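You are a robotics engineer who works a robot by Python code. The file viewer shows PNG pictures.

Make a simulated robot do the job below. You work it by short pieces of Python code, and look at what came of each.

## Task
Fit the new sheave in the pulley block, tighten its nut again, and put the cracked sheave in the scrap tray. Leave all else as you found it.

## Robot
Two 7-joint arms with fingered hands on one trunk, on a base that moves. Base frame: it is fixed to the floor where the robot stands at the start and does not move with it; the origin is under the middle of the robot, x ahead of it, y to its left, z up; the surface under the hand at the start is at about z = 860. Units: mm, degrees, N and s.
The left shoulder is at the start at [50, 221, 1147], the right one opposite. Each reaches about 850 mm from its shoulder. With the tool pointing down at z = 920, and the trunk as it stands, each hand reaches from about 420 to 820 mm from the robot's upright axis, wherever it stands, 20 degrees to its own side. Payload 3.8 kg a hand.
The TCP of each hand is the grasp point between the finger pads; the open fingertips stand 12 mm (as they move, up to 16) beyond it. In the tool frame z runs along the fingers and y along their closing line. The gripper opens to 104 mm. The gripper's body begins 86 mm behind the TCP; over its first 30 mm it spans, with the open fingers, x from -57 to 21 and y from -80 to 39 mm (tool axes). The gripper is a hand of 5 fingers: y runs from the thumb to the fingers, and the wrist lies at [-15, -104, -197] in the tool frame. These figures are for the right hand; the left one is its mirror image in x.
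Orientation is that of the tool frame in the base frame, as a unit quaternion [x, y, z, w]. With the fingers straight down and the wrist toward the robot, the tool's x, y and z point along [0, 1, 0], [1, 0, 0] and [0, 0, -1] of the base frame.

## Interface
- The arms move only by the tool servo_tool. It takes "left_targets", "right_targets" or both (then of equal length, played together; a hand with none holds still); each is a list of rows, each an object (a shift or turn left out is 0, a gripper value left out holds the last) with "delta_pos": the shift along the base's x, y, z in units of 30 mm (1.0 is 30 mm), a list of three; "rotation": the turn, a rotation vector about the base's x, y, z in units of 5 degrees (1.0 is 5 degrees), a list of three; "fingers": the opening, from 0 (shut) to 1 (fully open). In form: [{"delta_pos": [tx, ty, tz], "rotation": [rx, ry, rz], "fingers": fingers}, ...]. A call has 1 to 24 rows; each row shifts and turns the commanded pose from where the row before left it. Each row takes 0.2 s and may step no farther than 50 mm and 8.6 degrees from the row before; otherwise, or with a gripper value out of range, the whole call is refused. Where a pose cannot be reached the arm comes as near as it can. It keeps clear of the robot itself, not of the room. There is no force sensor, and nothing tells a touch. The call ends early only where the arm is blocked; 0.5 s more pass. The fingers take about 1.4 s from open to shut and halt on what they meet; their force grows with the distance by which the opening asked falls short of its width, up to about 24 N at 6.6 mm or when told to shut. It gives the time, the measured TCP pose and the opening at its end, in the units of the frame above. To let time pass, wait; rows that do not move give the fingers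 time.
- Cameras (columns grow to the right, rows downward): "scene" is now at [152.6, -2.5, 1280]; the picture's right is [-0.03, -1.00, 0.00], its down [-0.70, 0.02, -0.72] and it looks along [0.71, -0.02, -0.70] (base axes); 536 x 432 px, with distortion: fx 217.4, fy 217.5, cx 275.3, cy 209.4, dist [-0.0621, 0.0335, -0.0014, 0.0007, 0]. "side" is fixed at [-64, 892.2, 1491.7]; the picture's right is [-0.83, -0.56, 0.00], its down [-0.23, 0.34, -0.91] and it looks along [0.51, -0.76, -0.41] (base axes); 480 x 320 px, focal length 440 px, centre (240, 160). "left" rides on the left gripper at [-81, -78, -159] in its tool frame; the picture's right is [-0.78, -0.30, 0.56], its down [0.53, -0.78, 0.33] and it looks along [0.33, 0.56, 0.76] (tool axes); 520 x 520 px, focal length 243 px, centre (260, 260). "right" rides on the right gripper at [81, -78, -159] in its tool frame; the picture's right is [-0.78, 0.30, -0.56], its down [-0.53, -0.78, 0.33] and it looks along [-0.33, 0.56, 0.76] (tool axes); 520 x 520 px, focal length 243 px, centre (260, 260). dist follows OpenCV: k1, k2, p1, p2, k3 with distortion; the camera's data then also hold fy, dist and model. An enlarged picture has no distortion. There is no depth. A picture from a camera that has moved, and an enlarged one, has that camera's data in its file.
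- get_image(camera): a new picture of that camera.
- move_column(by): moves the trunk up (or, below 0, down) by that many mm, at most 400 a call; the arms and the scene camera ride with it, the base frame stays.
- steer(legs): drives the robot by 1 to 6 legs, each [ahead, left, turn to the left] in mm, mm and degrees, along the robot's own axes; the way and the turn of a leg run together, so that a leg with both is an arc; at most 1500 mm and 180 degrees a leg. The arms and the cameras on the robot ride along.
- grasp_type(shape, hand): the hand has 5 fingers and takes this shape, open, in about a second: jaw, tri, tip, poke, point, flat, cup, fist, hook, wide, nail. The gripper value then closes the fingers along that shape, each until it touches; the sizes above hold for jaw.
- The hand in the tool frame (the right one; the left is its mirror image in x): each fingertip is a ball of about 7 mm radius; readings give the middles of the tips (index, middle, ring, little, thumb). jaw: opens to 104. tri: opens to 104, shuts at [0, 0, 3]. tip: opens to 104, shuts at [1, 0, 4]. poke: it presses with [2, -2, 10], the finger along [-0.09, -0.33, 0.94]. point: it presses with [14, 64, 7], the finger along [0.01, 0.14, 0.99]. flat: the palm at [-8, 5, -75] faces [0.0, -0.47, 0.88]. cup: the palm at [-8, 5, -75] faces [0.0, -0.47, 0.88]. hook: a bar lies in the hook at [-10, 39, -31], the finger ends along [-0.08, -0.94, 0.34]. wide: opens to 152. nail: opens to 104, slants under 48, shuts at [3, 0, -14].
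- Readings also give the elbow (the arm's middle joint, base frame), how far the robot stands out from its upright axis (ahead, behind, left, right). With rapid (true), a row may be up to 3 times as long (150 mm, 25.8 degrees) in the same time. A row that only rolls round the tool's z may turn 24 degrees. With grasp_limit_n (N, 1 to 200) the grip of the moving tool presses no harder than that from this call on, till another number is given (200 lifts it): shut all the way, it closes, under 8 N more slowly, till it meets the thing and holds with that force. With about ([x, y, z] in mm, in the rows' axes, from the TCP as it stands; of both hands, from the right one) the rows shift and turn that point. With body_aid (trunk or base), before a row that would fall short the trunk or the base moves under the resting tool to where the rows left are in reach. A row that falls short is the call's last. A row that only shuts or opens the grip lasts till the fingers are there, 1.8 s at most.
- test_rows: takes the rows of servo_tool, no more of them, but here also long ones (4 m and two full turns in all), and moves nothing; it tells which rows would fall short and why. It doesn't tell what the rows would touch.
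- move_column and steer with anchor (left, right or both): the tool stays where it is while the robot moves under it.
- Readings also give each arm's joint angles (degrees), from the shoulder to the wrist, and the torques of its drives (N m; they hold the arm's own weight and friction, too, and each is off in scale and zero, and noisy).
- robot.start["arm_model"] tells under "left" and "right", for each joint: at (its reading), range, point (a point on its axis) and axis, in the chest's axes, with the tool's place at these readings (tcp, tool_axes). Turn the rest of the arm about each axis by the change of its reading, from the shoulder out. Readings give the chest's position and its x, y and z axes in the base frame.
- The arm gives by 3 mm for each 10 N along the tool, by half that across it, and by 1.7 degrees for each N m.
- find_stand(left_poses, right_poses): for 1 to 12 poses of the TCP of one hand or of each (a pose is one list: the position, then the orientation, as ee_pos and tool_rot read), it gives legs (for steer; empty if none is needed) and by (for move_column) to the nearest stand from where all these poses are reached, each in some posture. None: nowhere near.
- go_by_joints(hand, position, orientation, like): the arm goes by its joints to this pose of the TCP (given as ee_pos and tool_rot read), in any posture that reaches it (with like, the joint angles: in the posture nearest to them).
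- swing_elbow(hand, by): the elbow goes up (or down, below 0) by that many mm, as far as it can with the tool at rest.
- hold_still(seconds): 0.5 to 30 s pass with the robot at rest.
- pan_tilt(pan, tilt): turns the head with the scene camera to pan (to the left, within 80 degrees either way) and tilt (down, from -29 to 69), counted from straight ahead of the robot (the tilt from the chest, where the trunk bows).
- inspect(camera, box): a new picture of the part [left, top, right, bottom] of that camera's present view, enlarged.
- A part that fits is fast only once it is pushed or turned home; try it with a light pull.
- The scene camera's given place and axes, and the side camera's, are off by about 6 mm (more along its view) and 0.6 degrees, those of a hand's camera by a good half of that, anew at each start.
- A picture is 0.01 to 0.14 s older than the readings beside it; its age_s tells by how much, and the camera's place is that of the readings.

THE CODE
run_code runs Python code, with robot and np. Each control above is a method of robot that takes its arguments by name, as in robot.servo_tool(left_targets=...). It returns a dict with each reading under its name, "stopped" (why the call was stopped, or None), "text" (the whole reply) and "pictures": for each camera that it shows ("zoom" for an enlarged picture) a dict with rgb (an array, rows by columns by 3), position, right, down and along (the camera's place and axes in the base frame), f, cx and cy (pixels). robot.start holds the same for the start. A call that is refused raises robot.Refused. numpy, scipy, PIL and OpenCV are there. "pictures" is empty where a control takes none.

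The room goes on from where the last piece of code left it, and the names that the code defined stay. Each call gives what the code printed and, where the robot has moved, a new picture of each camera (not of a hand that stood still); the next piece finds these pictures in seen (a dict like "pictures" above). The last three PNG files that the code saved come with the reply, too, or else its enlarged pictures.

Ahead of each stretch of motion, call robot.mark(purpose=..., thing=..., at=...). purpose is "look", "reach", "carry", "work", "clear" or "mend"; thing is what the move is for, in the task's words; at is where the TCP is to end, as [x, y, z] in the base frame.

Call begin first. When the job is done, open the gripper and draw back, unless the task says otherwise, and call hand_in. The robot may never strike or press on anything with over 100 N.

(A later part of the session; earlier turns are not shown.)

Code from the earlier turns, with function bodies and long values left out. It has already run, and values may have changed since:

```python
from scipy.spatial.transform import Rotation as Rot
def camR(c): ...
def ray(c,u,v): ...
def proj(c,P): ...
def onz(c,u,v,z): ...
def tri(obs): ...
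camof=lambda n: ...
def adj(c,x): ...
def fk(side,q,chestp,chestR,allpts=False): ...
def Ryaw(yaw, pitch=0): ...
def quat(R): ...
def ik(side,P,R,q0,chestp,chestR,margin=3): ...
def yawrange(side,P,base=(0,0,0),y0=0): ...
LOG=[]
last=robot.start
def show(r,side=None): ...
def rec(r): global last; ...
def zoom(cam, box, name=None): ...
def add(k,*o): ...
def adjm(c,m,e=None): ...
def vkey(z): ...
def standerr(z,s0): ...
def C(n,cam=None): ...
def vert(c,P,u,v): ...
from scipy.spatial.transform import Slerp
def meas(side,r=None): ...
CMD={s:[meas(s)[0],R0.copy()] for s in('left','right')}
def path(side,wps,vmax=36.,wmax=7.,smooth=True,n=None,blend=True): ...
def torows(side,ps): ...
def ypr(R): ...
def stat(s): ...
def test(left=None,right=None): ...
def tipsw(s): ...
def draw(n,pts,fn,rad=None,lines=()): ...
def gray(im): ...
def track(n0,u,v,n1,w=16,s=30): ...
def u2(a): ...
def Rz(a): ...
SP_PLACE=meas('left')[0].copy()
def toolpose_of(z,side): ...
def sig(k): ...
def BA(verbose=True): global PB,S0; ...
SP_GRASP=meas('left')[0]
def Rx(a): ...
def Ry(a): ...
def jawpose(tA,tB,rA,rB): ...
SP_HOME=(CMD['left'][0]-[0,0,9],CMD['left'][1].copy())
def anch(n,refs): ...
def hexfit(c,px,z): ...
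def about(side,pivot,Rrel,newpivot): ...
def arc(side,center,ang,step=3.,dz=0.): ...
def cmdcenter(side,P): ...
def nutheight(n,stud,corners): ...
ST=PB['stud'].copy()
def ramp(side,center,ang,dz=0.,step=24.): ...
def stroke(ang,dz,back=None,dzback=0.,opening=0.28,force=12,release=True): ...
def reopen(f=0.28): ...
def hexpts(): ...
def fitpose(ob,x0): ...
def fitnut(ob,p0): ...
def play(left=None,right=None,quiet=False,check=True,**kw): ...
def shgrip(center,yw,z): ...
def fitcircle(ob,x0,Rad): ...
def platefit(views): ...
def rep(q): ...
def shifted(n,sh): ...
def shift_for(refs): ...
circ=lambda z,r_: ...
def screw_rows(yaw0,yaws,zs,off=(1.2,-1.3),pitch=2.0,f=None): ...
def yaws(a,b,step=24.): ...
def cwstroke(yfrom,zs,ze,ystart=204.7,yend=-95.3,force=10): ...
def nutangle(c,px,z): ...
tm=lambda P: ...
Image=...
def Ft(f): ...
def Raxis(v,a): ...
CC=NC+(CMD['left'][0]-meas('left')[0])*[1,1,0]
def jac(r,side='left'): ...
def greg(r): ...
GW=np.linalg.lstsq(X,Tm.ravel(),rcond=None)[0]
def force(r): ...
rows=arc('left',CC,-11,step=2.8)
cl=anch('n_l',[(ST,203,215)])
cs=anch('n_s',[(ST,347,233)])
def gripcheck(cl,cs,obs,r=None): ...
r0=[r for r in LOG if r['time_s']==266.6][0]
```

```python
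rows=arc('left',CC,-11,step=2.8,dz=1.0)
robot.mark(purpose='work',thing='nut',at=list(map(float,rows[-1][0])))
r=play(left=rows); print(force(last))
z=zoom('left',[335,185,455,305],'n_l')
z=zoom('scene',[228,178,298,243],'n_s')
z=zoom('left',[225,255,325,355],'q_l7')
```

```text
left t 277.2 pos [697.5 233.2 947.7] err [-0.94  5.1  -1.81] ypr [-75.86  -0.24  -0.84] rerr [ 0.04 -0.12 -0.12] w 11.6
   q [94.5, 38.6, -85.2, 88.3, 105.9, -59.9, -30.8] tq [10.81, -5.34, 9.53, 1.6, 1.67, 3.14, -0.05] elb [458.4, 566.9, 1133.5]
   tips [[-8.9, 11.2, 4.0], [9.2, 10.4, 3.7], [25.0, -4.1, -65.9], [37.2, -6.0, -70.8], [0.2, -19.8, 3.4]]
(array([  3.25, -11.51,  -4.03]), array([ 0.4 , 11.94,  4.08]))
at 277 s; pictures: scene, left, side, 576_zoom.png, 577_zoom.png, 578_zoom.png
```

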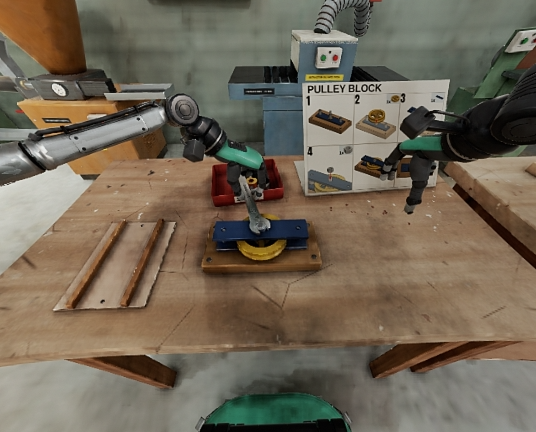

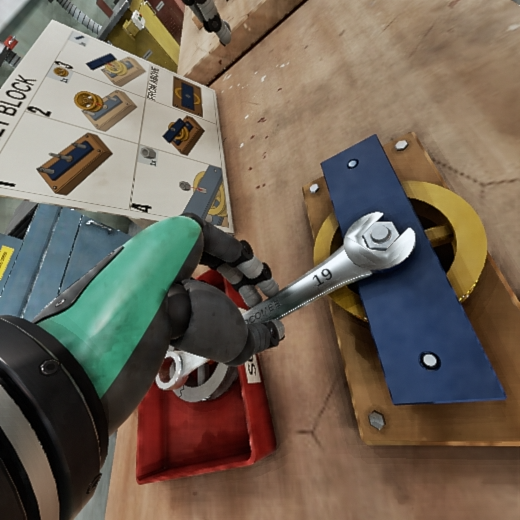

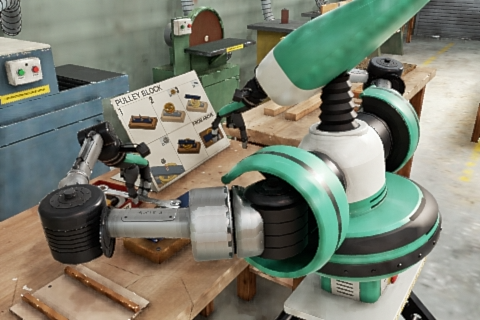

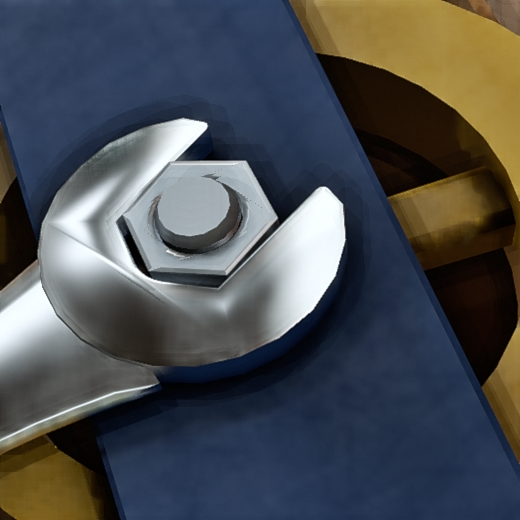

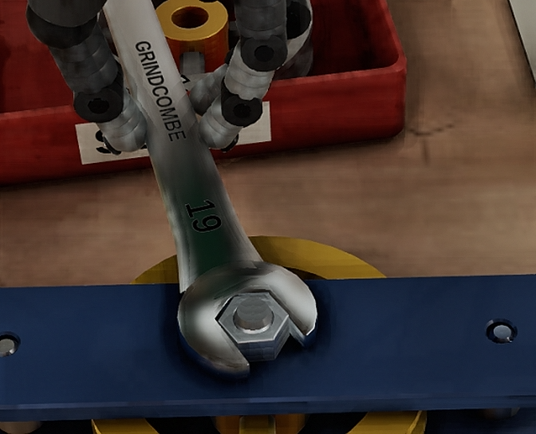

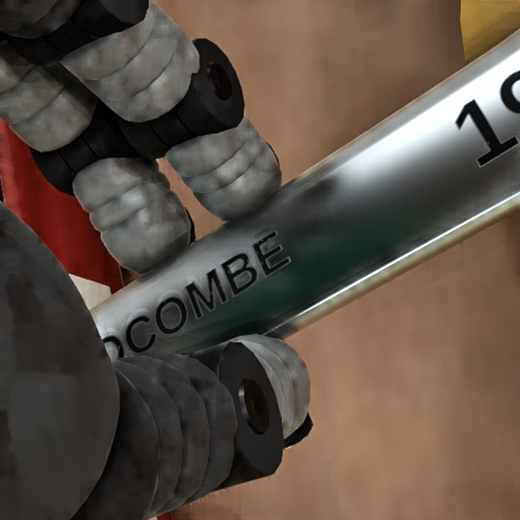

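```python
z=zoom('scene',[243,212,279,241],'n_s')
z=zoom('scene',[228,175,273,211],'g_s')
cl=anch('n_l',[(ST,193,205)])
print('hex left',hexfit(cl,[(170,159),(247,160),(278,217),(226,275),(148,271),(121,214)],944.4))
```

```text
hex left (array([604.18, 204.9 , 944.4 ]), np.float64(11.08556166811457), np.float64(-25.582571605401252))
at 277 s; pictures: 580_zoom.png, 581_zoom.png
```

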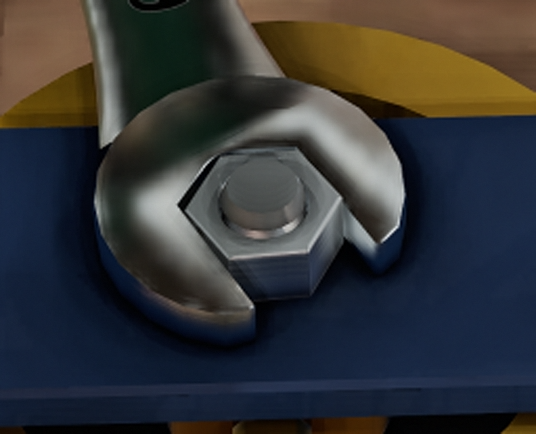

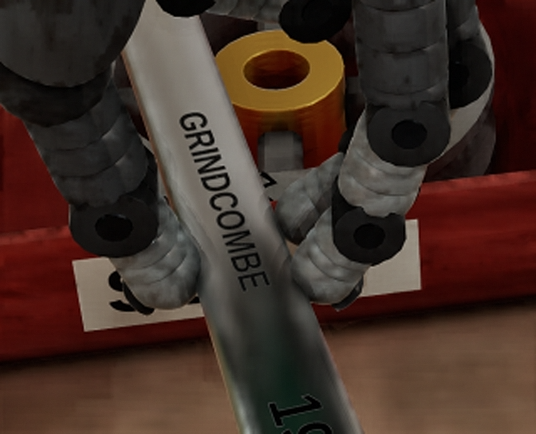

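```python
gripcheck(C('q_l7'),C('g_s'),dict(Etop=((276,230),(269,285)),Ebot=((290,260),(242,290)),iDIP=((219,79),(369,235)),tIP=((255,406),(114,228)),tTip=((264,384),(162,270)),iTip=((238,178),(325,270))))
cs=anch('n_s',[(ST,261,184)])
print('hex scene',hexfit(cs,[(298,148),(343,199),(309,254),(229,258),(187,207),(221,153)],944.4))
for t in (272.0,273.5,274.7,276.0,277.2):
    r_=[x for x in LOG if x['time_s']==t][0]; print(t,r_['left_joint torques'],np.round(np.array(r_['left_joint torques'])-np.c_[greg(r_),np.eye(7)]@GW,2), np.round(jac(r_)[0]@meas('left',r_)[1][:,1],3))
test(left=arc('left',CC,-14,step=3.5))
```

```text
Etop [-12.2  -0.    1.1] [0.4, 0.4]
Ebot [-12.8  -5.4   0.6] [0.4, 0.4]
iDIP [-17.5  19.6 -11.2] [0.4, 0.4]
tIP [ -8.6 -27.7 -16.9] [0.4, 0.4]
tTip [ -2.2 -19.5   0.8] [0.4, 0.4]
iTip [-8.5 11.8  3.2] [0.4, 0.4]
hex scene (array([604.08, 204.65, 944.4 ]), np.float64(11.098212967658696), np.float64(-26.289213025422047))
272.0 [8.17, -0.84, 8.03, -0.81, -0.55, 1.09, -0.2] [-0.85 -0.74  0.49 -0.35  0.13  0.27 -0.06] [ 0.18 -0.08  0.2  -0.21 -0.12  0.13  0.01]
273.5 [9.13, -0.32, 8.79, 0.1, -0.03, 1.66, -0.12] [-1.2  -0.29  0.68  0.5   0.2   0.53  0.06] [ 0.15 -0.2   0.2  -0.09 -0.06  0.18  0.01]
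274.7 [10.17, -2.62, 9.09, 1.31, 0.75, 2.13, 0.0] [-1.17 -2.72  0.72  1.55  0.49  0.82  0.16] [ 0.12 -0.3   0.2   0.01 -0.    0.2   0.01]
276.0 [10.57, -3.0, 9.34, 1.35, 1.18, 2.62, 0.0] [-1.66 -3.07  0.86  1.58  0.58  1.22  0.18] [ 0.09 -0.37  0.18  0.08  0.04  0.19  0.01]
277.2 [10.81, -5.34, 9.53, 1.6, 1.67, 3.14, -0.05] [-2.23 -5.43  1.08  1.55  0.68  1.71  0.11] [ 0.05 -0.44  0.16  0.16  0.09  0.17  0.01]
every row is in reach
left fingertips at the last pose, as now bent (base frame): [[692.0, 193.0, 945.0], [710.0, 193.0, 945.0], [727.0, 208.0, 1014.0], [739.0, 210.0, 1019.0], [701.0, 224.0, 944.0]]
at 277 s; pictures: scene, side
```

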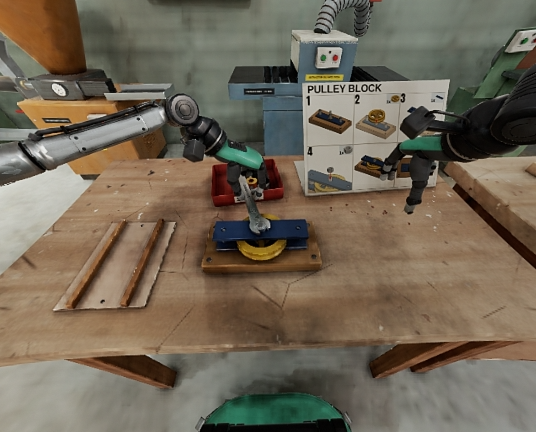

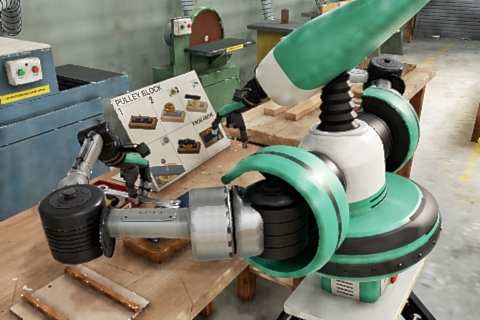

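```python
rows=arc('left',CC,-10,step=2.5,dz=0.6)
robot.mark(purpose='work',thing='nut',at=list(map(float,rows[-1][0])))
r=play(left=rows); print(force(last))
z=zoom('left',[335,175,455,295],'n_l')
z=zoom('scene',[228,178,298,243],'n_s')
z=zoom('left',[225,255,325,355],'q_l7')
```

```text
left t 278.5 pos [701.8 214.8 950.2] err [0.66 3.5  0.09] ypr [-85.64  -0.41  -1.16] rerr [-0.18  0.18  0.11] w 12.7
   q [93.2, 32.9, -82.8, 80.8, 110.2, -65.5, -42.4] tq [11.61, -5.72, 9.88, 2.11, 2.12, 3.6, -0.1] elb [466.4, 546.0, 1126.2]
   tips [[-8.7, 8.8, 3.2], [8.9, 8.2, 1.7], [25.0, -4.1, -65.9], [37.2, -6.0, -70.8], [-0.3, -23.3, 4.1]]
(array([  4.  , -13.34,  -3.67]), array([ 3.05, 13.58,  3.71]))
at 278 s; pictures: scene, left, side, 586_zoom.png, 587_zoom.png, 588_zoom.png
```

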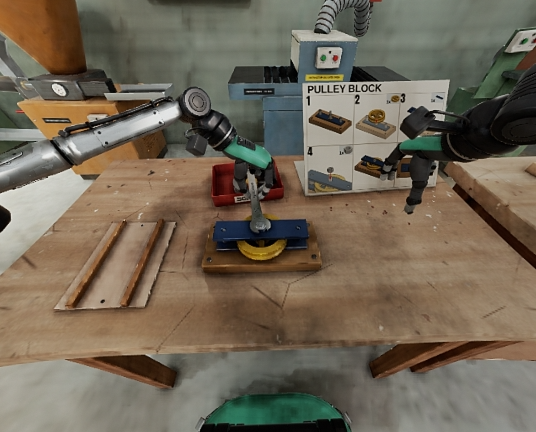

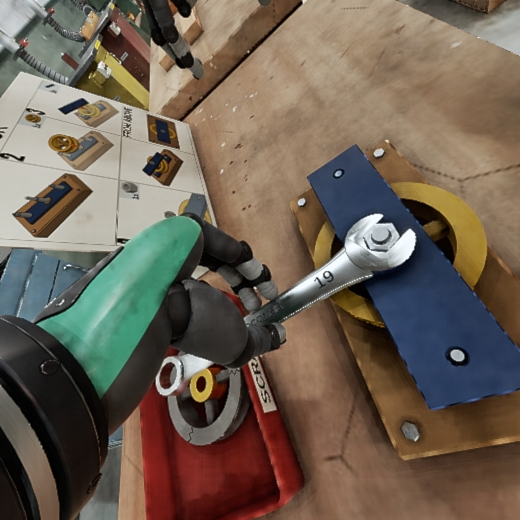

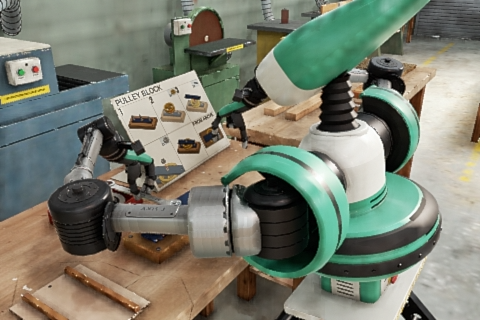

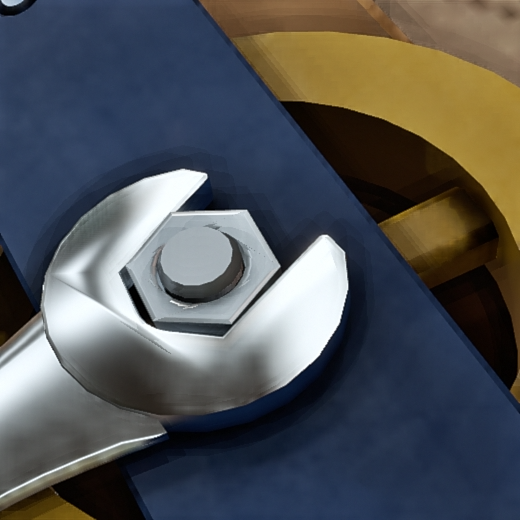

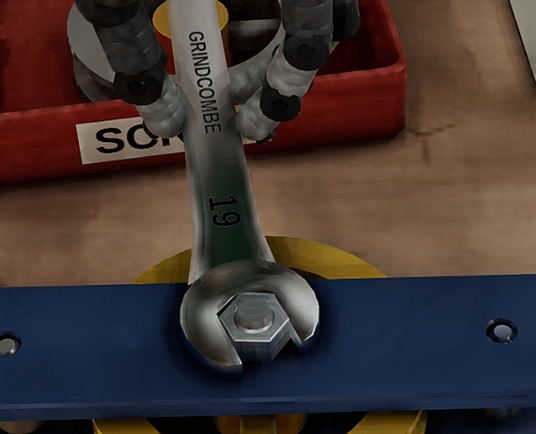

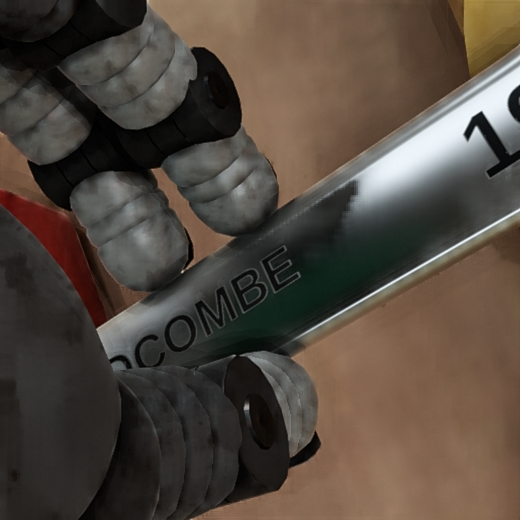

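```python
cl=anch('n_l',[(ST,196,255)])
print('hex left',hexfit(cl,[(172,211),(249,209),(280,267),(231,325),(153,321),(126,268)],944.4))
z=zoom('scene',[233,173,278,209],'g_s')
z=zoom('side',[100,165,160,210],'g_d')
z=zoom('scene',[243,212,279,241],'n_s')
```

```text
hex left (array([604.16, 205.09, 944.4 ]), np.float64(10.973810707061125), np.float64(26.34527955082455))
at 278 s; pictures: 590_zoom.png, 591_zoom.png, 592_zoom.png
```

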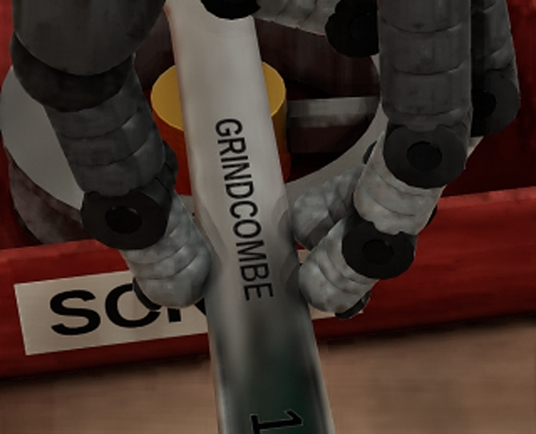

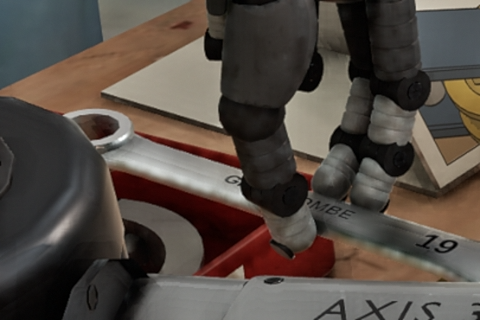

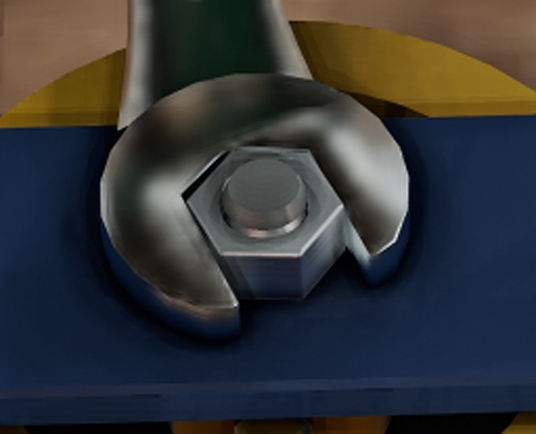

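```python
cs=anch('n_s',[(ST,264,182)])
print('hex scene',hexfit(cs,[(309,149),(343,203),(301,256),(220,254),(187,199),(230,147)],944.4))
p,R=meas('left')
cl,cs,cd=C('q_l7'),C('g_s'),C('g_d')
pts=dict(Etop=[(cl,286,246),(cs,272,296),(cd,356,212)],Ebot=[(cl,301,276),(cs,245,300),(cd,345,219)],
 iDIP=[(cl,214,88),(cs,378,248),(cd,401,160)],tIP=[(cl,260,420),(cs,124,220),(cd,291,195)],
 iTip=[(cl,236,193),(cs,332,281),(cd,369,194)],mTip=[(cl,146,249),(cs,323,216),(cd,332,180)],tTip=[(cl,272,399),(cs,174,273),(cd,295,232)])
for k,v in pts.items():
    Pw,res=tri(v); print(k,np.round(R.T@(Pw-p),1),np.round(Pw,1),res)
Pw,res=tri([(cs,219,120),(cd,224,181)]); print('Gbot',np.round(R.T@(Pw-p),1),Pw,res)
Pw,res=tri([(C('n_s'),264,182),(C('n_l'),196,255)]); print('stud',np.round(R.T@(Pw-p),1),Pw,res)
Pw,res=tri([(cd,97,125),(cl,(172-225)*5.2,(377-255)*5.2)]); print('ring',np.round(R.T@(Pw-p),1),Pw,res)
```

```text
hex scene (array([604.06, 204.99, 944.4 ]), np.float64(11.200311166556766), np.float64(26.95897261417652))
Etop [-14.3  -4.5   2. ] [687.2 218.2 948.5] [0.4, 0.3, 0.4]
Ebot [-14.4  -9.8   2.3] [686.7 223.4 948.2] [0.8, 0.2, 0.8]
iDIP [-18.2  16.8 -10.7] [685.1 196.8 961.3] [0.3, 0.7, 0.6]
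tIP [-10.7 -31.3 -16.7] [689.1 245.3 966.9] [0.4, 0.1, 0.4]
iTip [-10.    7.5   2.1] [692.4 206.6 948.4] [0.2, 0.5, 0.6]
mTip [ 6.8  6.6 -0.2] [709.1 208.8 950.3] [0.7, 0.5, 0.2]
tTip [ -2.9 -23.3   3.7] [697.1 237.8 946.4] [1.0, 0.2, 0.9]
Gbot [ 41. -13.  -1.] [741.67 230.87 950.28] [0.1, 0.1]
stud [-98.4   2.2   3.2] [603.84 205.07 948.98] [0.2, 0.2]
ring [ 93.1 -20.4 -14. ] [793.37 242.29 962.14] [1.0, 1.0]
at 278 s; pictures: none, as the robot has not moved
```

```python
p,R=meas('left')
pv=p+R@np.array([-2,-16.5,3.7])
pc,Rc=about('left',pv,Raxis(R[:,0],3.0),pv+[0,0,-2.2])
print(pc-CMD['left'][0])
robot.mark(purpose='work',thing='spanner',at=list(map(float,pc)))
r=play(left=path('left',[(pc,Rc,None)],n=2)); print(force(last))
z=zoom('left',[225,255,325,355],'q_l7')
z=zoom('scene',[233,173,278,209],'g_s')
z=zoom('side',[100,165,160,210],'g_d')
```

```text
[-0.   -0.18 -3.07]
left t 279.4 pos [700.3 214.4 947.5] err [-0.83  3.28  0.46] ypr [-85.78   2.56  -1.05] rerr [-0.19  0.06  0.03] w 13.1
   q [94.3, 31.2, -83.9, 79.6, 108.7, -67.2, -41.3] tq [11.93, -5.09, 9.28, 1.85, 1.63, 3.86, -0.11] elb [473.6, 534.0, 1131.2]
   tips [[-8.7, 8.8, 3.2], [8.9, 8.2, 1.7], [25.0, -4.1, -65.9], [37.2, -6.0, -70.8], [-0.3, -23.3, 4.1]]
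(array([  5.01, -13.38,  -4.57]), array([ 4.08, 13.9 ,  3.88]))
at 279 s; pictures: scene, left, side, 595_zoom.png, 596_zoom.png, 597_zoom.png
```

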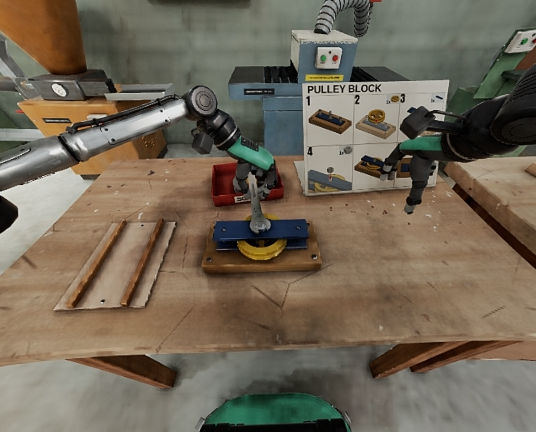

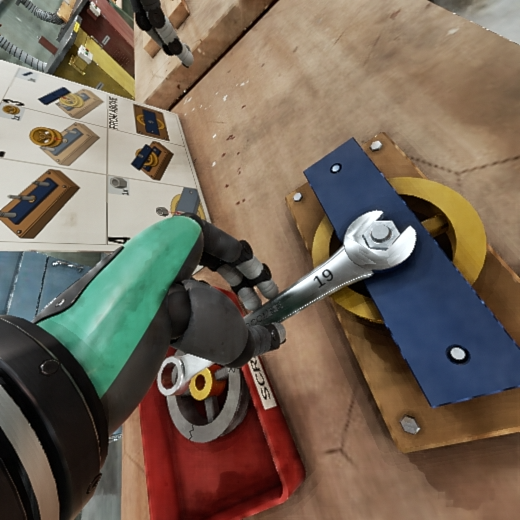

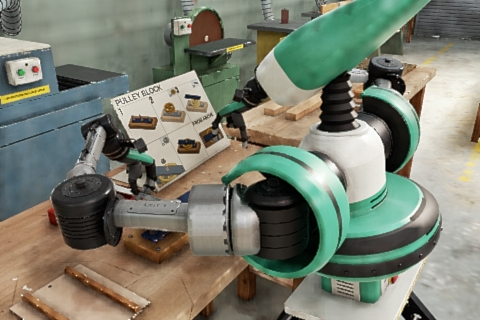

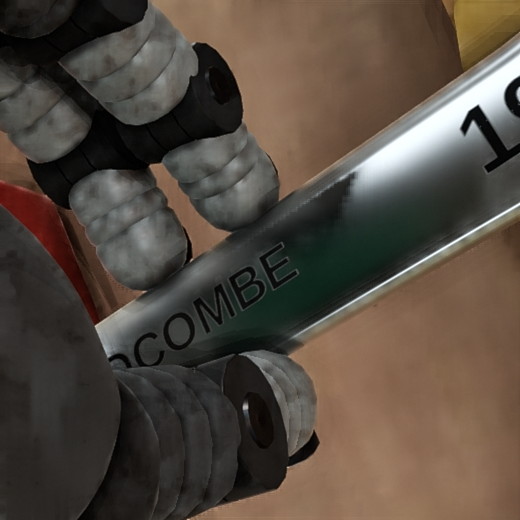

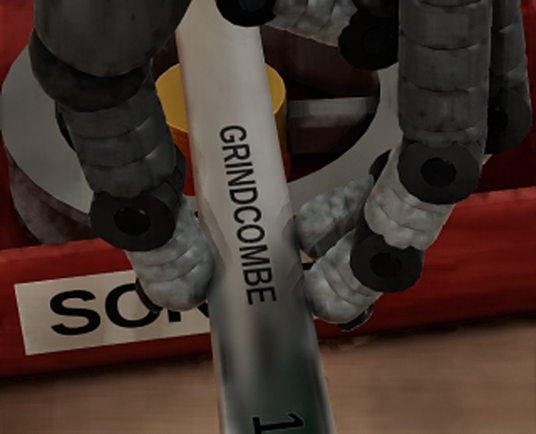

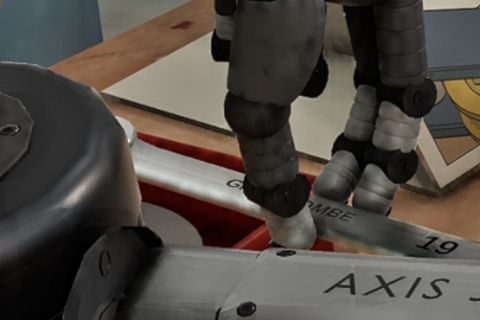

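```python
p,R=meas('left')
cl,cs,cd=C('q_l7'),C('g_s'),C('g_d')
pts=dict(Etop=[(cl,284,243),(cs,276,301),(cd,357,215)],Ebot=[(cl,299,272),(cs,249,305),(cd,346,222)],
 iDIP=[(cl,216,84),(cs,386,261),(cd,404,166)],tIP=[(cl,259,419),(cs,131,222),(cd,293,197)],
 iTip=[(cl,237,189),(cs,336,291),(cd,371,199)],mTip=[(cl,145,248),(cs,327,226),(cd,333,185)],tTip=[(cl,271,398),(cs,177,276),(cd,296,234)],Gbot=[(cs,222,126),(cd,226,185)])
for k,v in pts.items():
    Pw,res=tri(v); print(k,np.round(R.T@(Pw-p),1),np.round(Pw,1),res)
```

```text
Etop [-11.3  -4.    1.7] [688.7 217.6 946.2] [0.8, 0.3, 0.5]
Ebot [-11.4  -9.3   2.3] [688.2 222.9 945.9] [0.3, 0.3, 0.3]
iDIP [-15.5  17.5 -10.4] [686.4 195.4 957.4] [0.6, 0.4, 0.7]
tIP [ -7.4 -31.2 -16.1] [690.9 244.2 965.1] [0.7, 0.1, 0.6]
iTip [-7.4  8.   2. ] [693.4 206.  945.3] [1.1, 0.8, 1.0]
mTip [ 9.9  6.9 -0.1] [710.7 208.2 947.1] [1.4, 0.5, 1.0]
tTip [  0.1 -23.1   3.8] [698.6 237.6 944.7] [0.3, 0.2, 0.2]
Gbot [ 42.4 -12.9  -1.3] [741.6 230.3 948.6] [0.3, 0.3]
at 279 s; pictures: none, as the robot has not moved
```

```python
rows=arc('left',CC,7.3,step=2.5,dz=-0.5)
robot.mark(purpose='work',thing='spanner',at=list(map(float,rows[-1][0])))
r=play(left=rows); print(force(last))
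z=zoom('left',[225,255,325,355],'q_l7')
z=zoom('scene',[228,175,288,243],'g_s')
z=zoom('left',[335,175,455,295],'n_l')
```

```text
left t 281.2 pos [699.6 222.5 945.9] err [ 0.12 -0.94 -0.64] ypr [-78.19   2.75  -0.98] rerr [0.   0.01 0.32] w 11.9
   q [95.7, 35.0, -86.3, 85.0, 106.1, -62.8, -32.2] tq [10.59, -0.03, 8.31, 0.29, 0.99, 0.74, -0.11] elb [464.7, 552.2, 1139.2]
   tips [[-8.9, 12.1, 4.7], [8.8, 12.4, 2.9], [25.0, -4.1, -65.9], [37.2, -6.0, -70.8], [1.7, -17.5, 3.9]]
(array([-1.88,  0.65, -2.42]), array([-1.67, -0.9 ,  2.49]))
at 281 s; pictures: scene, left, side, 601_zoom.png, 602_zoom.png, 603_zoom.png
```

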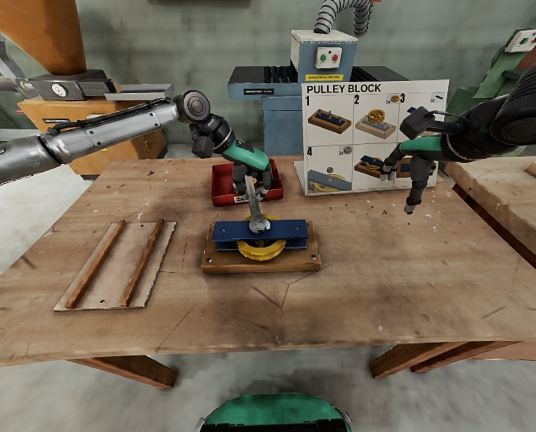

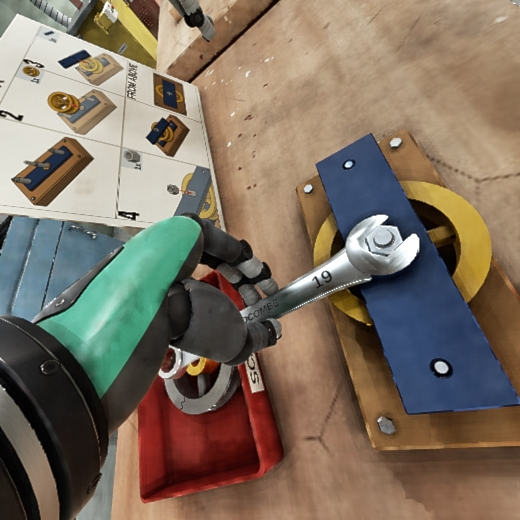

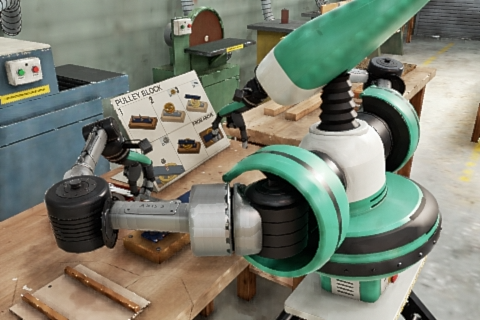

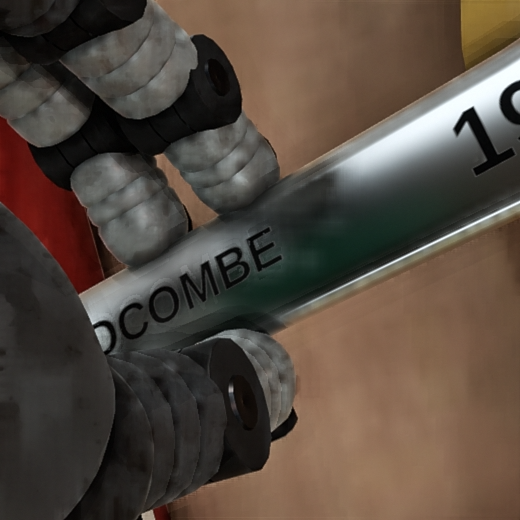

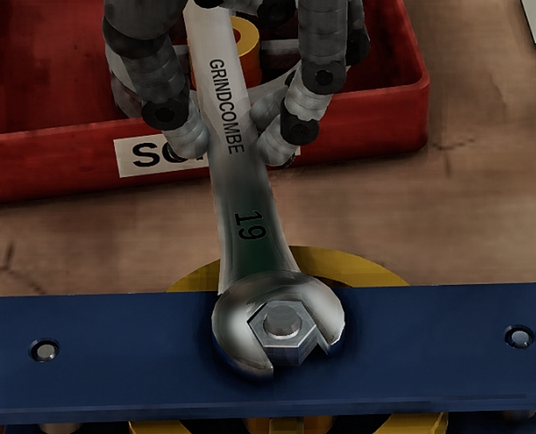

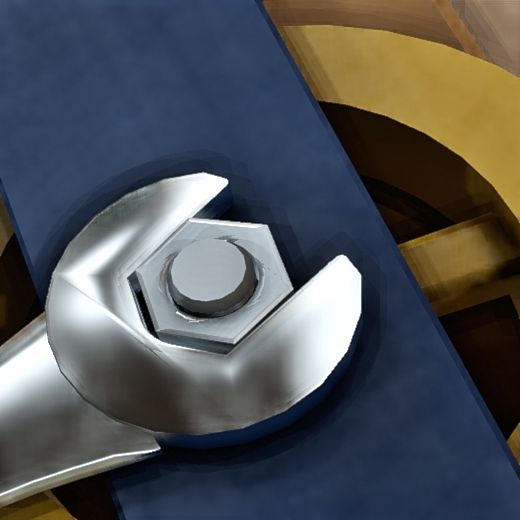

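```python
cl=anch('n_l',[(ST,208,268)])
print('hex left',hexfit(cl,[(187,218),(266,225),(294,287),(237,343),(158,333),(136,275)],944.4))
z=zoom('scene',[230,174,275,210],'g_s')
z=zoom('side',[100,165,160,210],'g_d')
z=zoom('scene',[243,212,279,241],'n_s')
```

```text
hex left (array([604.22, 205.29, 944.4 ]), np.float64(10.872096183982926), np.float64(28.8271294225038))
at 281 s; pictures: 605_zoom.png, 606_zoom.png, 607_zoom.png
```

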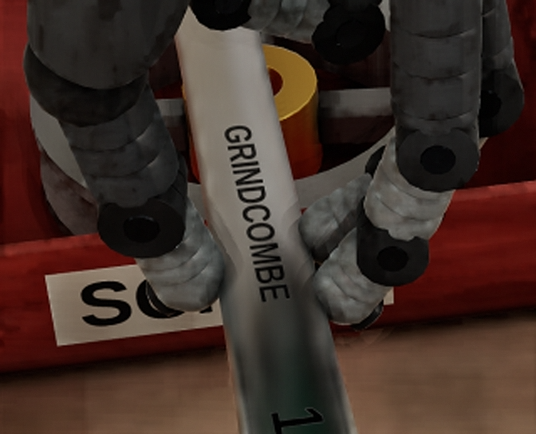

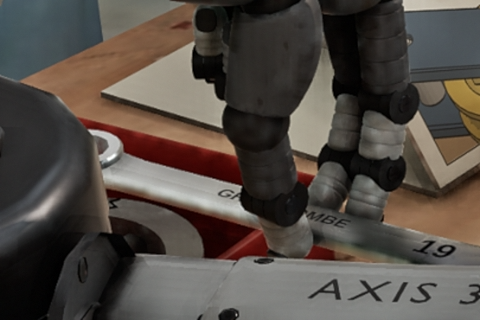

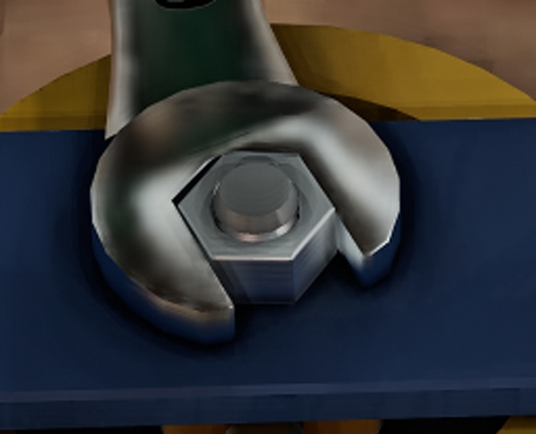

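```python
cs=anch('n_s',[(ST,254,188)])
print('hex scene',hexfit(cs,[(298,154),(335,208),(293,259),(212,258),(179,205),(222,153)],944.4))
cl=anch('n_l',[(ST,208,268)])
j={}
j['tA']=tri([(cl,228,181),(cs,364,257)])
j['tB']=tri([(cl,339,256),(cs,231,305)])
j['rA']=tri([(cl,128,275),(cs,297,147)])
j['rB']=tri([(cl,226,354),(cs,173,203)])
for k,v in j.items(): print(k,v)
seat,ax,w1,w2=jawpose(*[j[k][0] for k in('tA','tB','rA','rB')]); print(seat,ax,w1,w2)
p,R=meas('left'); print('seat tool',R.T@(seat-p))
cl,cs,cd=C('q_l7'),C('g_s'),C('g_d')
pts=dict(Etop=[(cl,270,227),(cs,290,298),(cd,351,222)],Ebot=[(cl,283,258),(cs,262,302),(cd,339,229)],
 iDIP=[(cl,217,77),(cs,392,257),(cd,396,171)],tIP=[(cl,243,402),(cs,143,228),(cd,288,207)],
 iTip=[(cl,236,174),(cs,349,290),(cd,365,206)],mTip=[(cl,144,226),(cs,334,230),(cd,327,192)],tTip=[(cl,250,378),(cs,187,277),(cd,290,242)],Gbot=[(cs,226,126),(cd,218,194)])
for k,v in pts.items():
    Pw,res=tri(v); print(k,np.round(R.T@(Pw-p),1),np.round(Pw,1),res)
print(SP_HOME,SP_GRASP,SP_PLACE)
```

```text
hex scene (array([604.26, 204.8 , 944.4 ]), np.float64(11.049603507512302), np.float64(27.55582498874102))
tA (array([596.43, 189.88, 942.17]), [0.1, 0.1])
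tB (array([587.92, 208.03, 942.68]), [0.0, 0.0])
rA (array([614.77, 199.47, 944.59]), [0.2, 0.2])
rB (array([606.43, 216.58, 942.89]), [0.0, 0.0])
[605.67 205.6  943.39] 26.185080050316863 20.050143556853605 19.111893442537436
seat tool [-95.34  -2.55   4.27]
Etop [-11.5  -0.3   1.1] [688.3 220.5 945. ] [0.1, 0.1, 0.0]
Ebot [-10.9  -5.8   1.6] [687.7 226.  944.8] [0.6, 0.1, 0.7]
iDIP [-18.3  18.7 -11.9] [685.8 199.9 957.2] [0.7, 0.1, 0.7]
tIP [ -6.  -27.6 -16. ] [688.5 247.5 963.3] [0.6, 0.2, 0.6]
iTip [-9.6 11.3  1.3] [692.5 209.6 944.2] [1.1, 0.9, 1.0]
mTip [ 6.7 11.1 -1.2] [708.4 213.  946.5] [1.5, 1.1, 1.1]
tTip [  1.2 -18.7   3. ] [696.9 241.2 943.7] [0.6, 0.2, 0.6]
Gbot [42.2 -4.7 -2.3] [740.  235.7 947.7] [0.2, 0.2]
(array([629.8, 511. , 884.6]), array([[ 0.03,  1.  ,  0.  ],
       [ 1.  , -0.03,  0.  ],
       [ 0.  ,  0.  , -1.  ]])) [629.5 535.6 884.2] [635.9 536.3 888.2]
at 281 s; pictures: none, as the robot has not moved
```

```python
q,Q=CMD['left']; a=u2(27.0)
Rrel=Rz(90.5-11.3)@Raxis(u2(11.3-90),-2.5)
pc,Rc=about('left',seat,Rrel,[637.5,415.5,890.0])
pc=pc+(meas('left')[0]-CMD['left'][0])
print(pc,ypr(Rc))
rows=[(q+3*a+[0,0,0.3],Q,0.),(q+10*a+[0,0,1.2],Q,0.),(q+18*a+[0,0,3.5],Q,0.)]
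sv=(CMD['left'][0].copy(),CMD['left'][1].copy())
CMD['left']=[rows[-1][0],Q]
sl=Slerp([0,1],Rot.from_matrix([Q,Rc])); S_=lambda u: sl(u).as_matrix()
rows2=path('left',[(q+25*a+[0,8,9],S_(0.04),None),((712,315,958),S_(0.33),None),((676,420,950),S_(0.70),None),((645,488,915),S_(0.94),None),(pc+[0,-1,7],Rc,None)],vmax=28,wmax=6.5)
CMD['left']=list(sv)
rows=rows+rows2+[(pc+[0,0,2],Rc,0.),(pc,Rc,0.)]
p,R=meas('left'); st=R.T@(seat-p); rt=R.T@(seat+201*np.array([np.cos(np.radians(11.3)),np.sin(np.radians(11.3)),0.055])-p)
for q_,Q_,f_ in rows: print(np.round(q_),'seat',np.round(q_+Q_@st),'ring',np.round(q_+Q_@rt))
test(left=rows)
```

```text
[638.5  510.95 888.34] [ 0.57  2.76 -3.48]
[702. 225. 947.] seat [608. 208. 944.] ring [805. 247. 955.]
[708. 228. 948.] seat [614. 212. 945.] ring [812. 250. 956.]
[716. 232. 950.] seat [621. 215. 948.] ring [819. 254. 959.]
[721. 241. 955.] seat [628. 220. 952.] ring [823. 268. 963.]
[720. 256. 956.] seat [629. 228. 954.] ring [819. 292. 964.]
[717. 275. 957.] seat [630. 237. 955.] ring [813. 321. 964.]
[715. 294. 957.] seat [632. 247. 956.] ring [805. 350. 965.]
[712. 313. 958.] seat [635. 258. 957.] ring [796. 378. 965.]
[705. 335. 956.] seat [634. 272. 956.] ring [782. 408. 963.]
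[698. 357. 955.] seat [633. 286. 954.] ring [766. 437. 961.]
[690. 378. 953.] seat [634. 301. 953.] ring [750. 466. 959.]
[683. 400. 952.] seat [635. 317. 952.] ring [733. 493. 957.]
[675. 422. 949.] seat [636. 335. 950.] ring [715. 520. 954.]
[665. 443. 938.] seat [636. 352. 939.] ring [695. 545. 943.]
[656. 465. 927.] seat [635. 371. 928.] ring [674. 569. 932.]
[646. 486. 916.] seat [636. 391. 917.] ring [654. 592. 920.]
[641. 501. 903.] seat [636. 406. 905.] ring [642. 607. 907.]
[638. 510. 895.] seat [637. 415. 897.] ring [636. 616. 899.]
[638. 511. 890.] seat [637. 416. 892.] ring [636. 617. 894.]
[638. 511. 888.] seat [637. 416. 890.] ring [636. 617. 892.]
every row is in reach
left fingertips at the last pose, as now bent (base frame): [[650.0, 501.0, 883.0], [650.0, 519.0, 883.0], [637.0, 539.0, 951.0], [635.0, 552.0, 956.0], [620.0, 512.0, 884.0]]
at 281 s; pictures: scene, side
```

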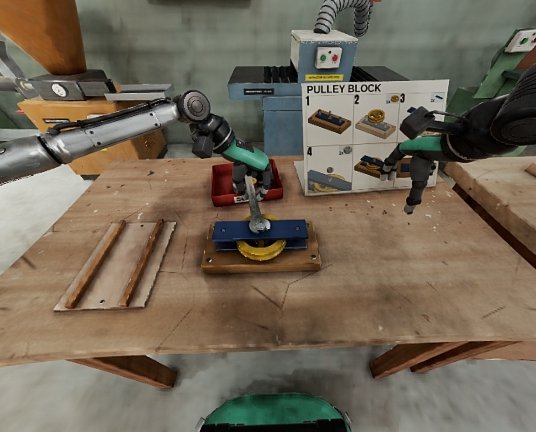

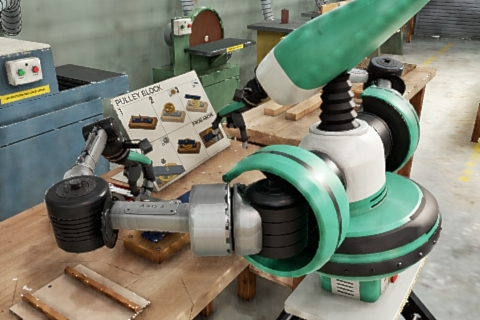

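```python
rows[-1]=(pc+[0,0,-1.2],Rc,0.); rows[-2]=(pc+[0,0,1.5],Rc,0.)
robot.mark(purpose='carry',thing='spanner',at=list(map(float,rows[-1][0])))
r=play(left=rows); print(force(last))
z=zoom('left',[215,195,445,375],'q_l')
z2=zoom('scene',[60,195,200,275],'q_s')
z=zoom('scene',[243,212,279,241],'n_s')
```

```text
left t 285.6 pos [637.3 509.6 886.1] err [-1.2  -1.35 -1.04] ypr [ 0.64  2.94 -3.39] rerr [0.09 0.18 0.07] w 13.7
   q [93.0, 85.7, -94.9, 120.0, 63.6, -53.1, 45.1] tq [4.96, 0.33, 7.13, -0.24, -0.61, 0.88, -0.12] elb [261.2, 696.1, 1137.5]
   tips [[-8.9, 12.1, 4.7], [8.8, 12.4, 2.9], [25.0, -4.1, -65.9], [37.2, -6.0, -70.8], [1.5, -18.0, 2.9]]
(array([ 1.68, -0.02, -2.18]), array([0.09, 1.79, 2.09]))
at 286 s; pictures: scene, left, side, 612_zoom.png, 613_zoom.png, 614_zoom.png
```

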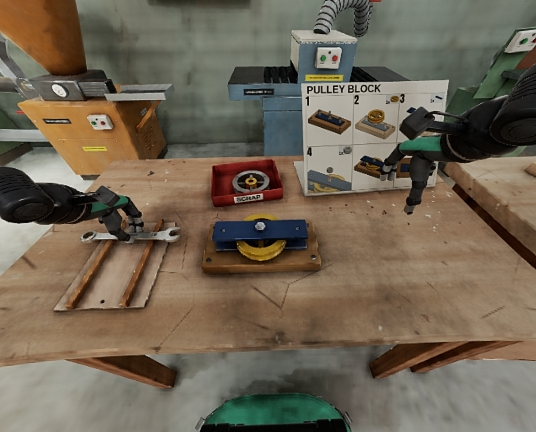

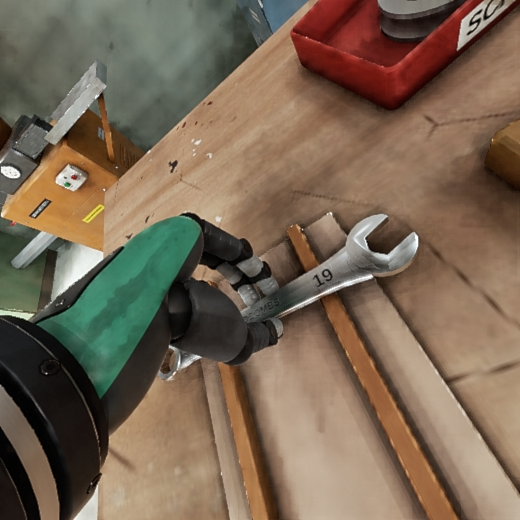

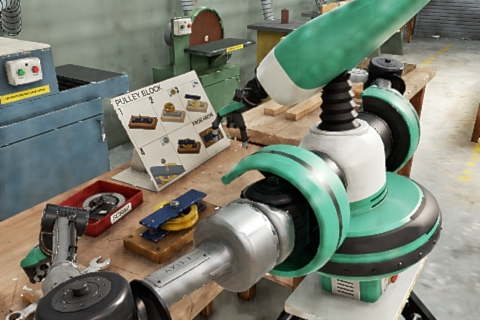

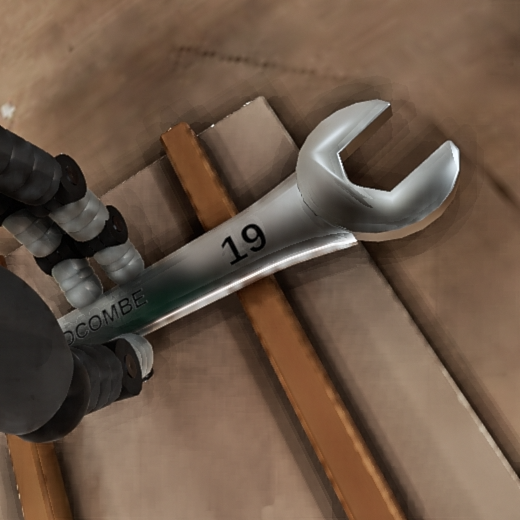

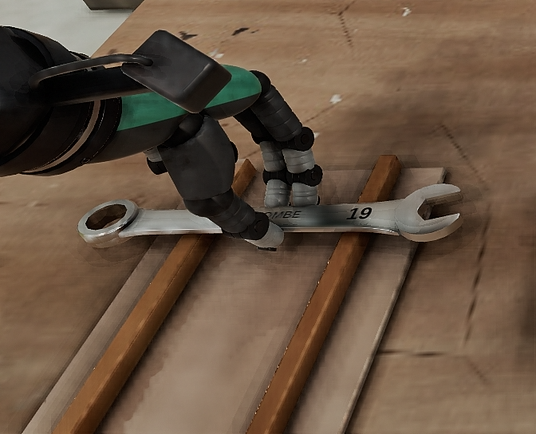

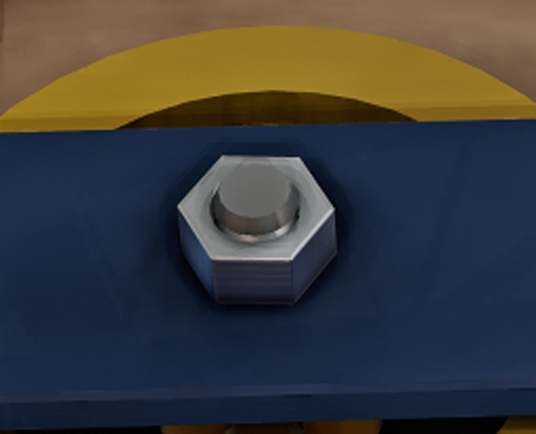

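```python
q,Q=CMD['left']
rows=[(q,Q,0.42)]
Qe=Ryaw(0); sl=Slerp([0,1],Rot.from_matrix([Q,Qe]))
for dz,dx,u,f in [(10,0,0.1,0.48),(34,0,0.3,0.58),(66,-3,0.55,0.68),(98,-8,0.8,0.76),(118,-12,1.0,0.8)]:
    rows.append((q+[dx,0,dz],sl(u).as_matrix(),f))
robot.mark(purpose='clear',thing='spanner',at=list(map(float,rows[-1][0])))
r=play(left=rows)
z2=zoom('scene',[50,200,200,320],'f_rack')
z=zoom('scene',[195,150,335,280],'f_blk')
z=zoom('side',[50,165,225,270],'f_side')
```

```text
left t 289.0 pos [ 628.5  510.9 1004.5] err [ 2.   -0.05 -0.64] ypr [ 0.   -0.08 -0.08] rerr [-0.08 -0.08 -0.  ] w 84.0
   q [100.9, 88.0, -82.6, 124.8, 73.0, -68.9, 39.9] tq [4.61, -1.14, 7.08, -1.18, -0.63, 0.73, -0.14] elb [247.2, 699.3, 1149.8]
   tips [[-8.8, 47.7, 3.7], [9.0, 49.1, 3.7], [25.1, -7.2, -55.1], [37.2, -8.5, -61.7], [-0.5, -49.9, 2.9]]
at 289 s; pictures: scene, left, side, 618_zoom.png, 619_zoom.png, 620_zoom.png
```

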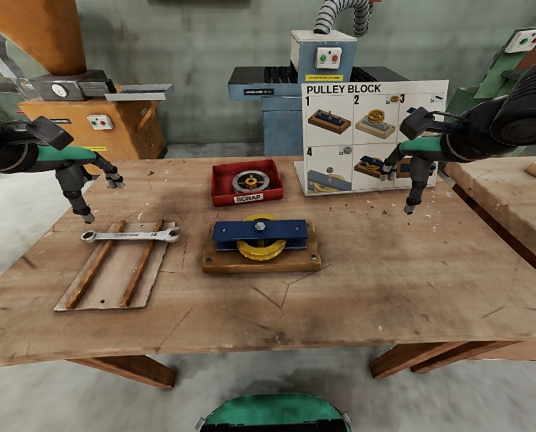

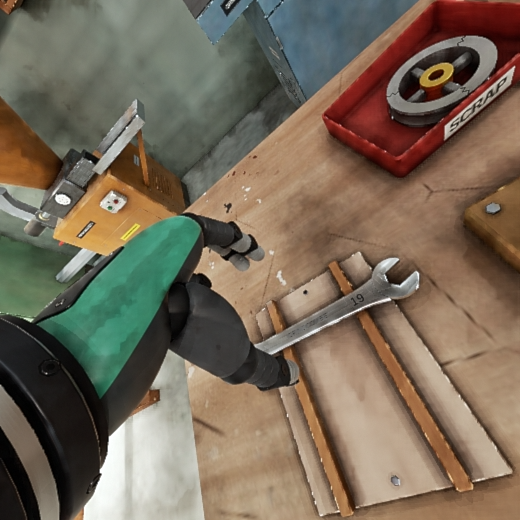

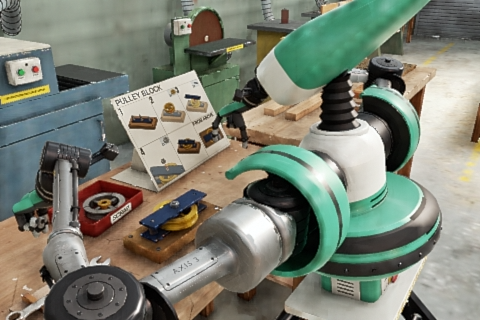

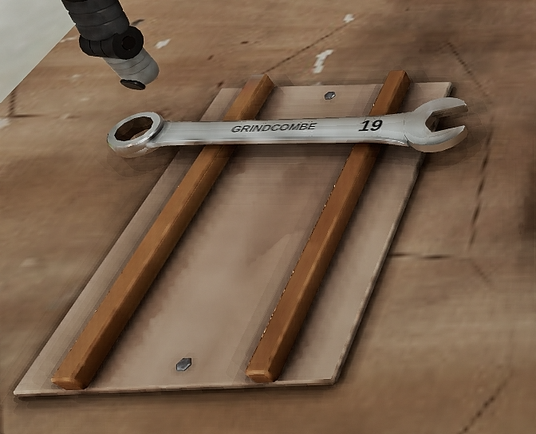

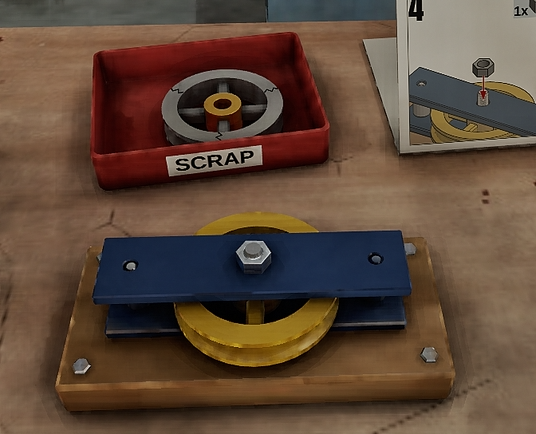

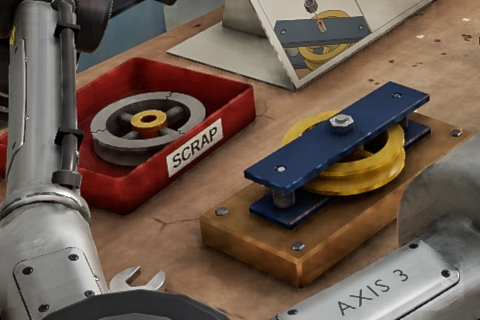

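```python
c=C('f_rack')
rg=onz(c,134,128,888.5); 
tA,tB,rA,rB=[onz(c,u,v,887.5) for u,v in [(467,107),(466,126),(434,113),(432,132)]]
print('ring',rg,'seat',jawpose(tA,tB,rA,rB))
a=robot.start['pictures']['side']['rgb']; b=robot.get_image(camera='side')['pictures']['side']['rgb']
im=Image.fromarray(np.concatenate([a[60:320,0:300],b[60:320,0:300]],1)); im.resize((im.width*2,im.height*2),Image.LANCZOS).save('cmp_side.png')
a=robot.start['pictures']['scene']['rgb']; b=robot.get_image(camera='scene')['pictures']['scene']['rgb']
im=Image.fromarray(np.concatenate([a,b],1)); im.resize((int(im.width*1.4),int(im.height*1.4)),Image.LANCZOS).save('cmp_scene.png')
```

```text
ring [634.91 618.15 888.5 ] seat (array([635.99, 414.09, 887.5 ]), np.float64(102.36630172630868), np.float64(17.404349269877333), np.float64(17.11025298531486))
at 289 s; pictures: cmp_side.png, cmp_scene.png
```

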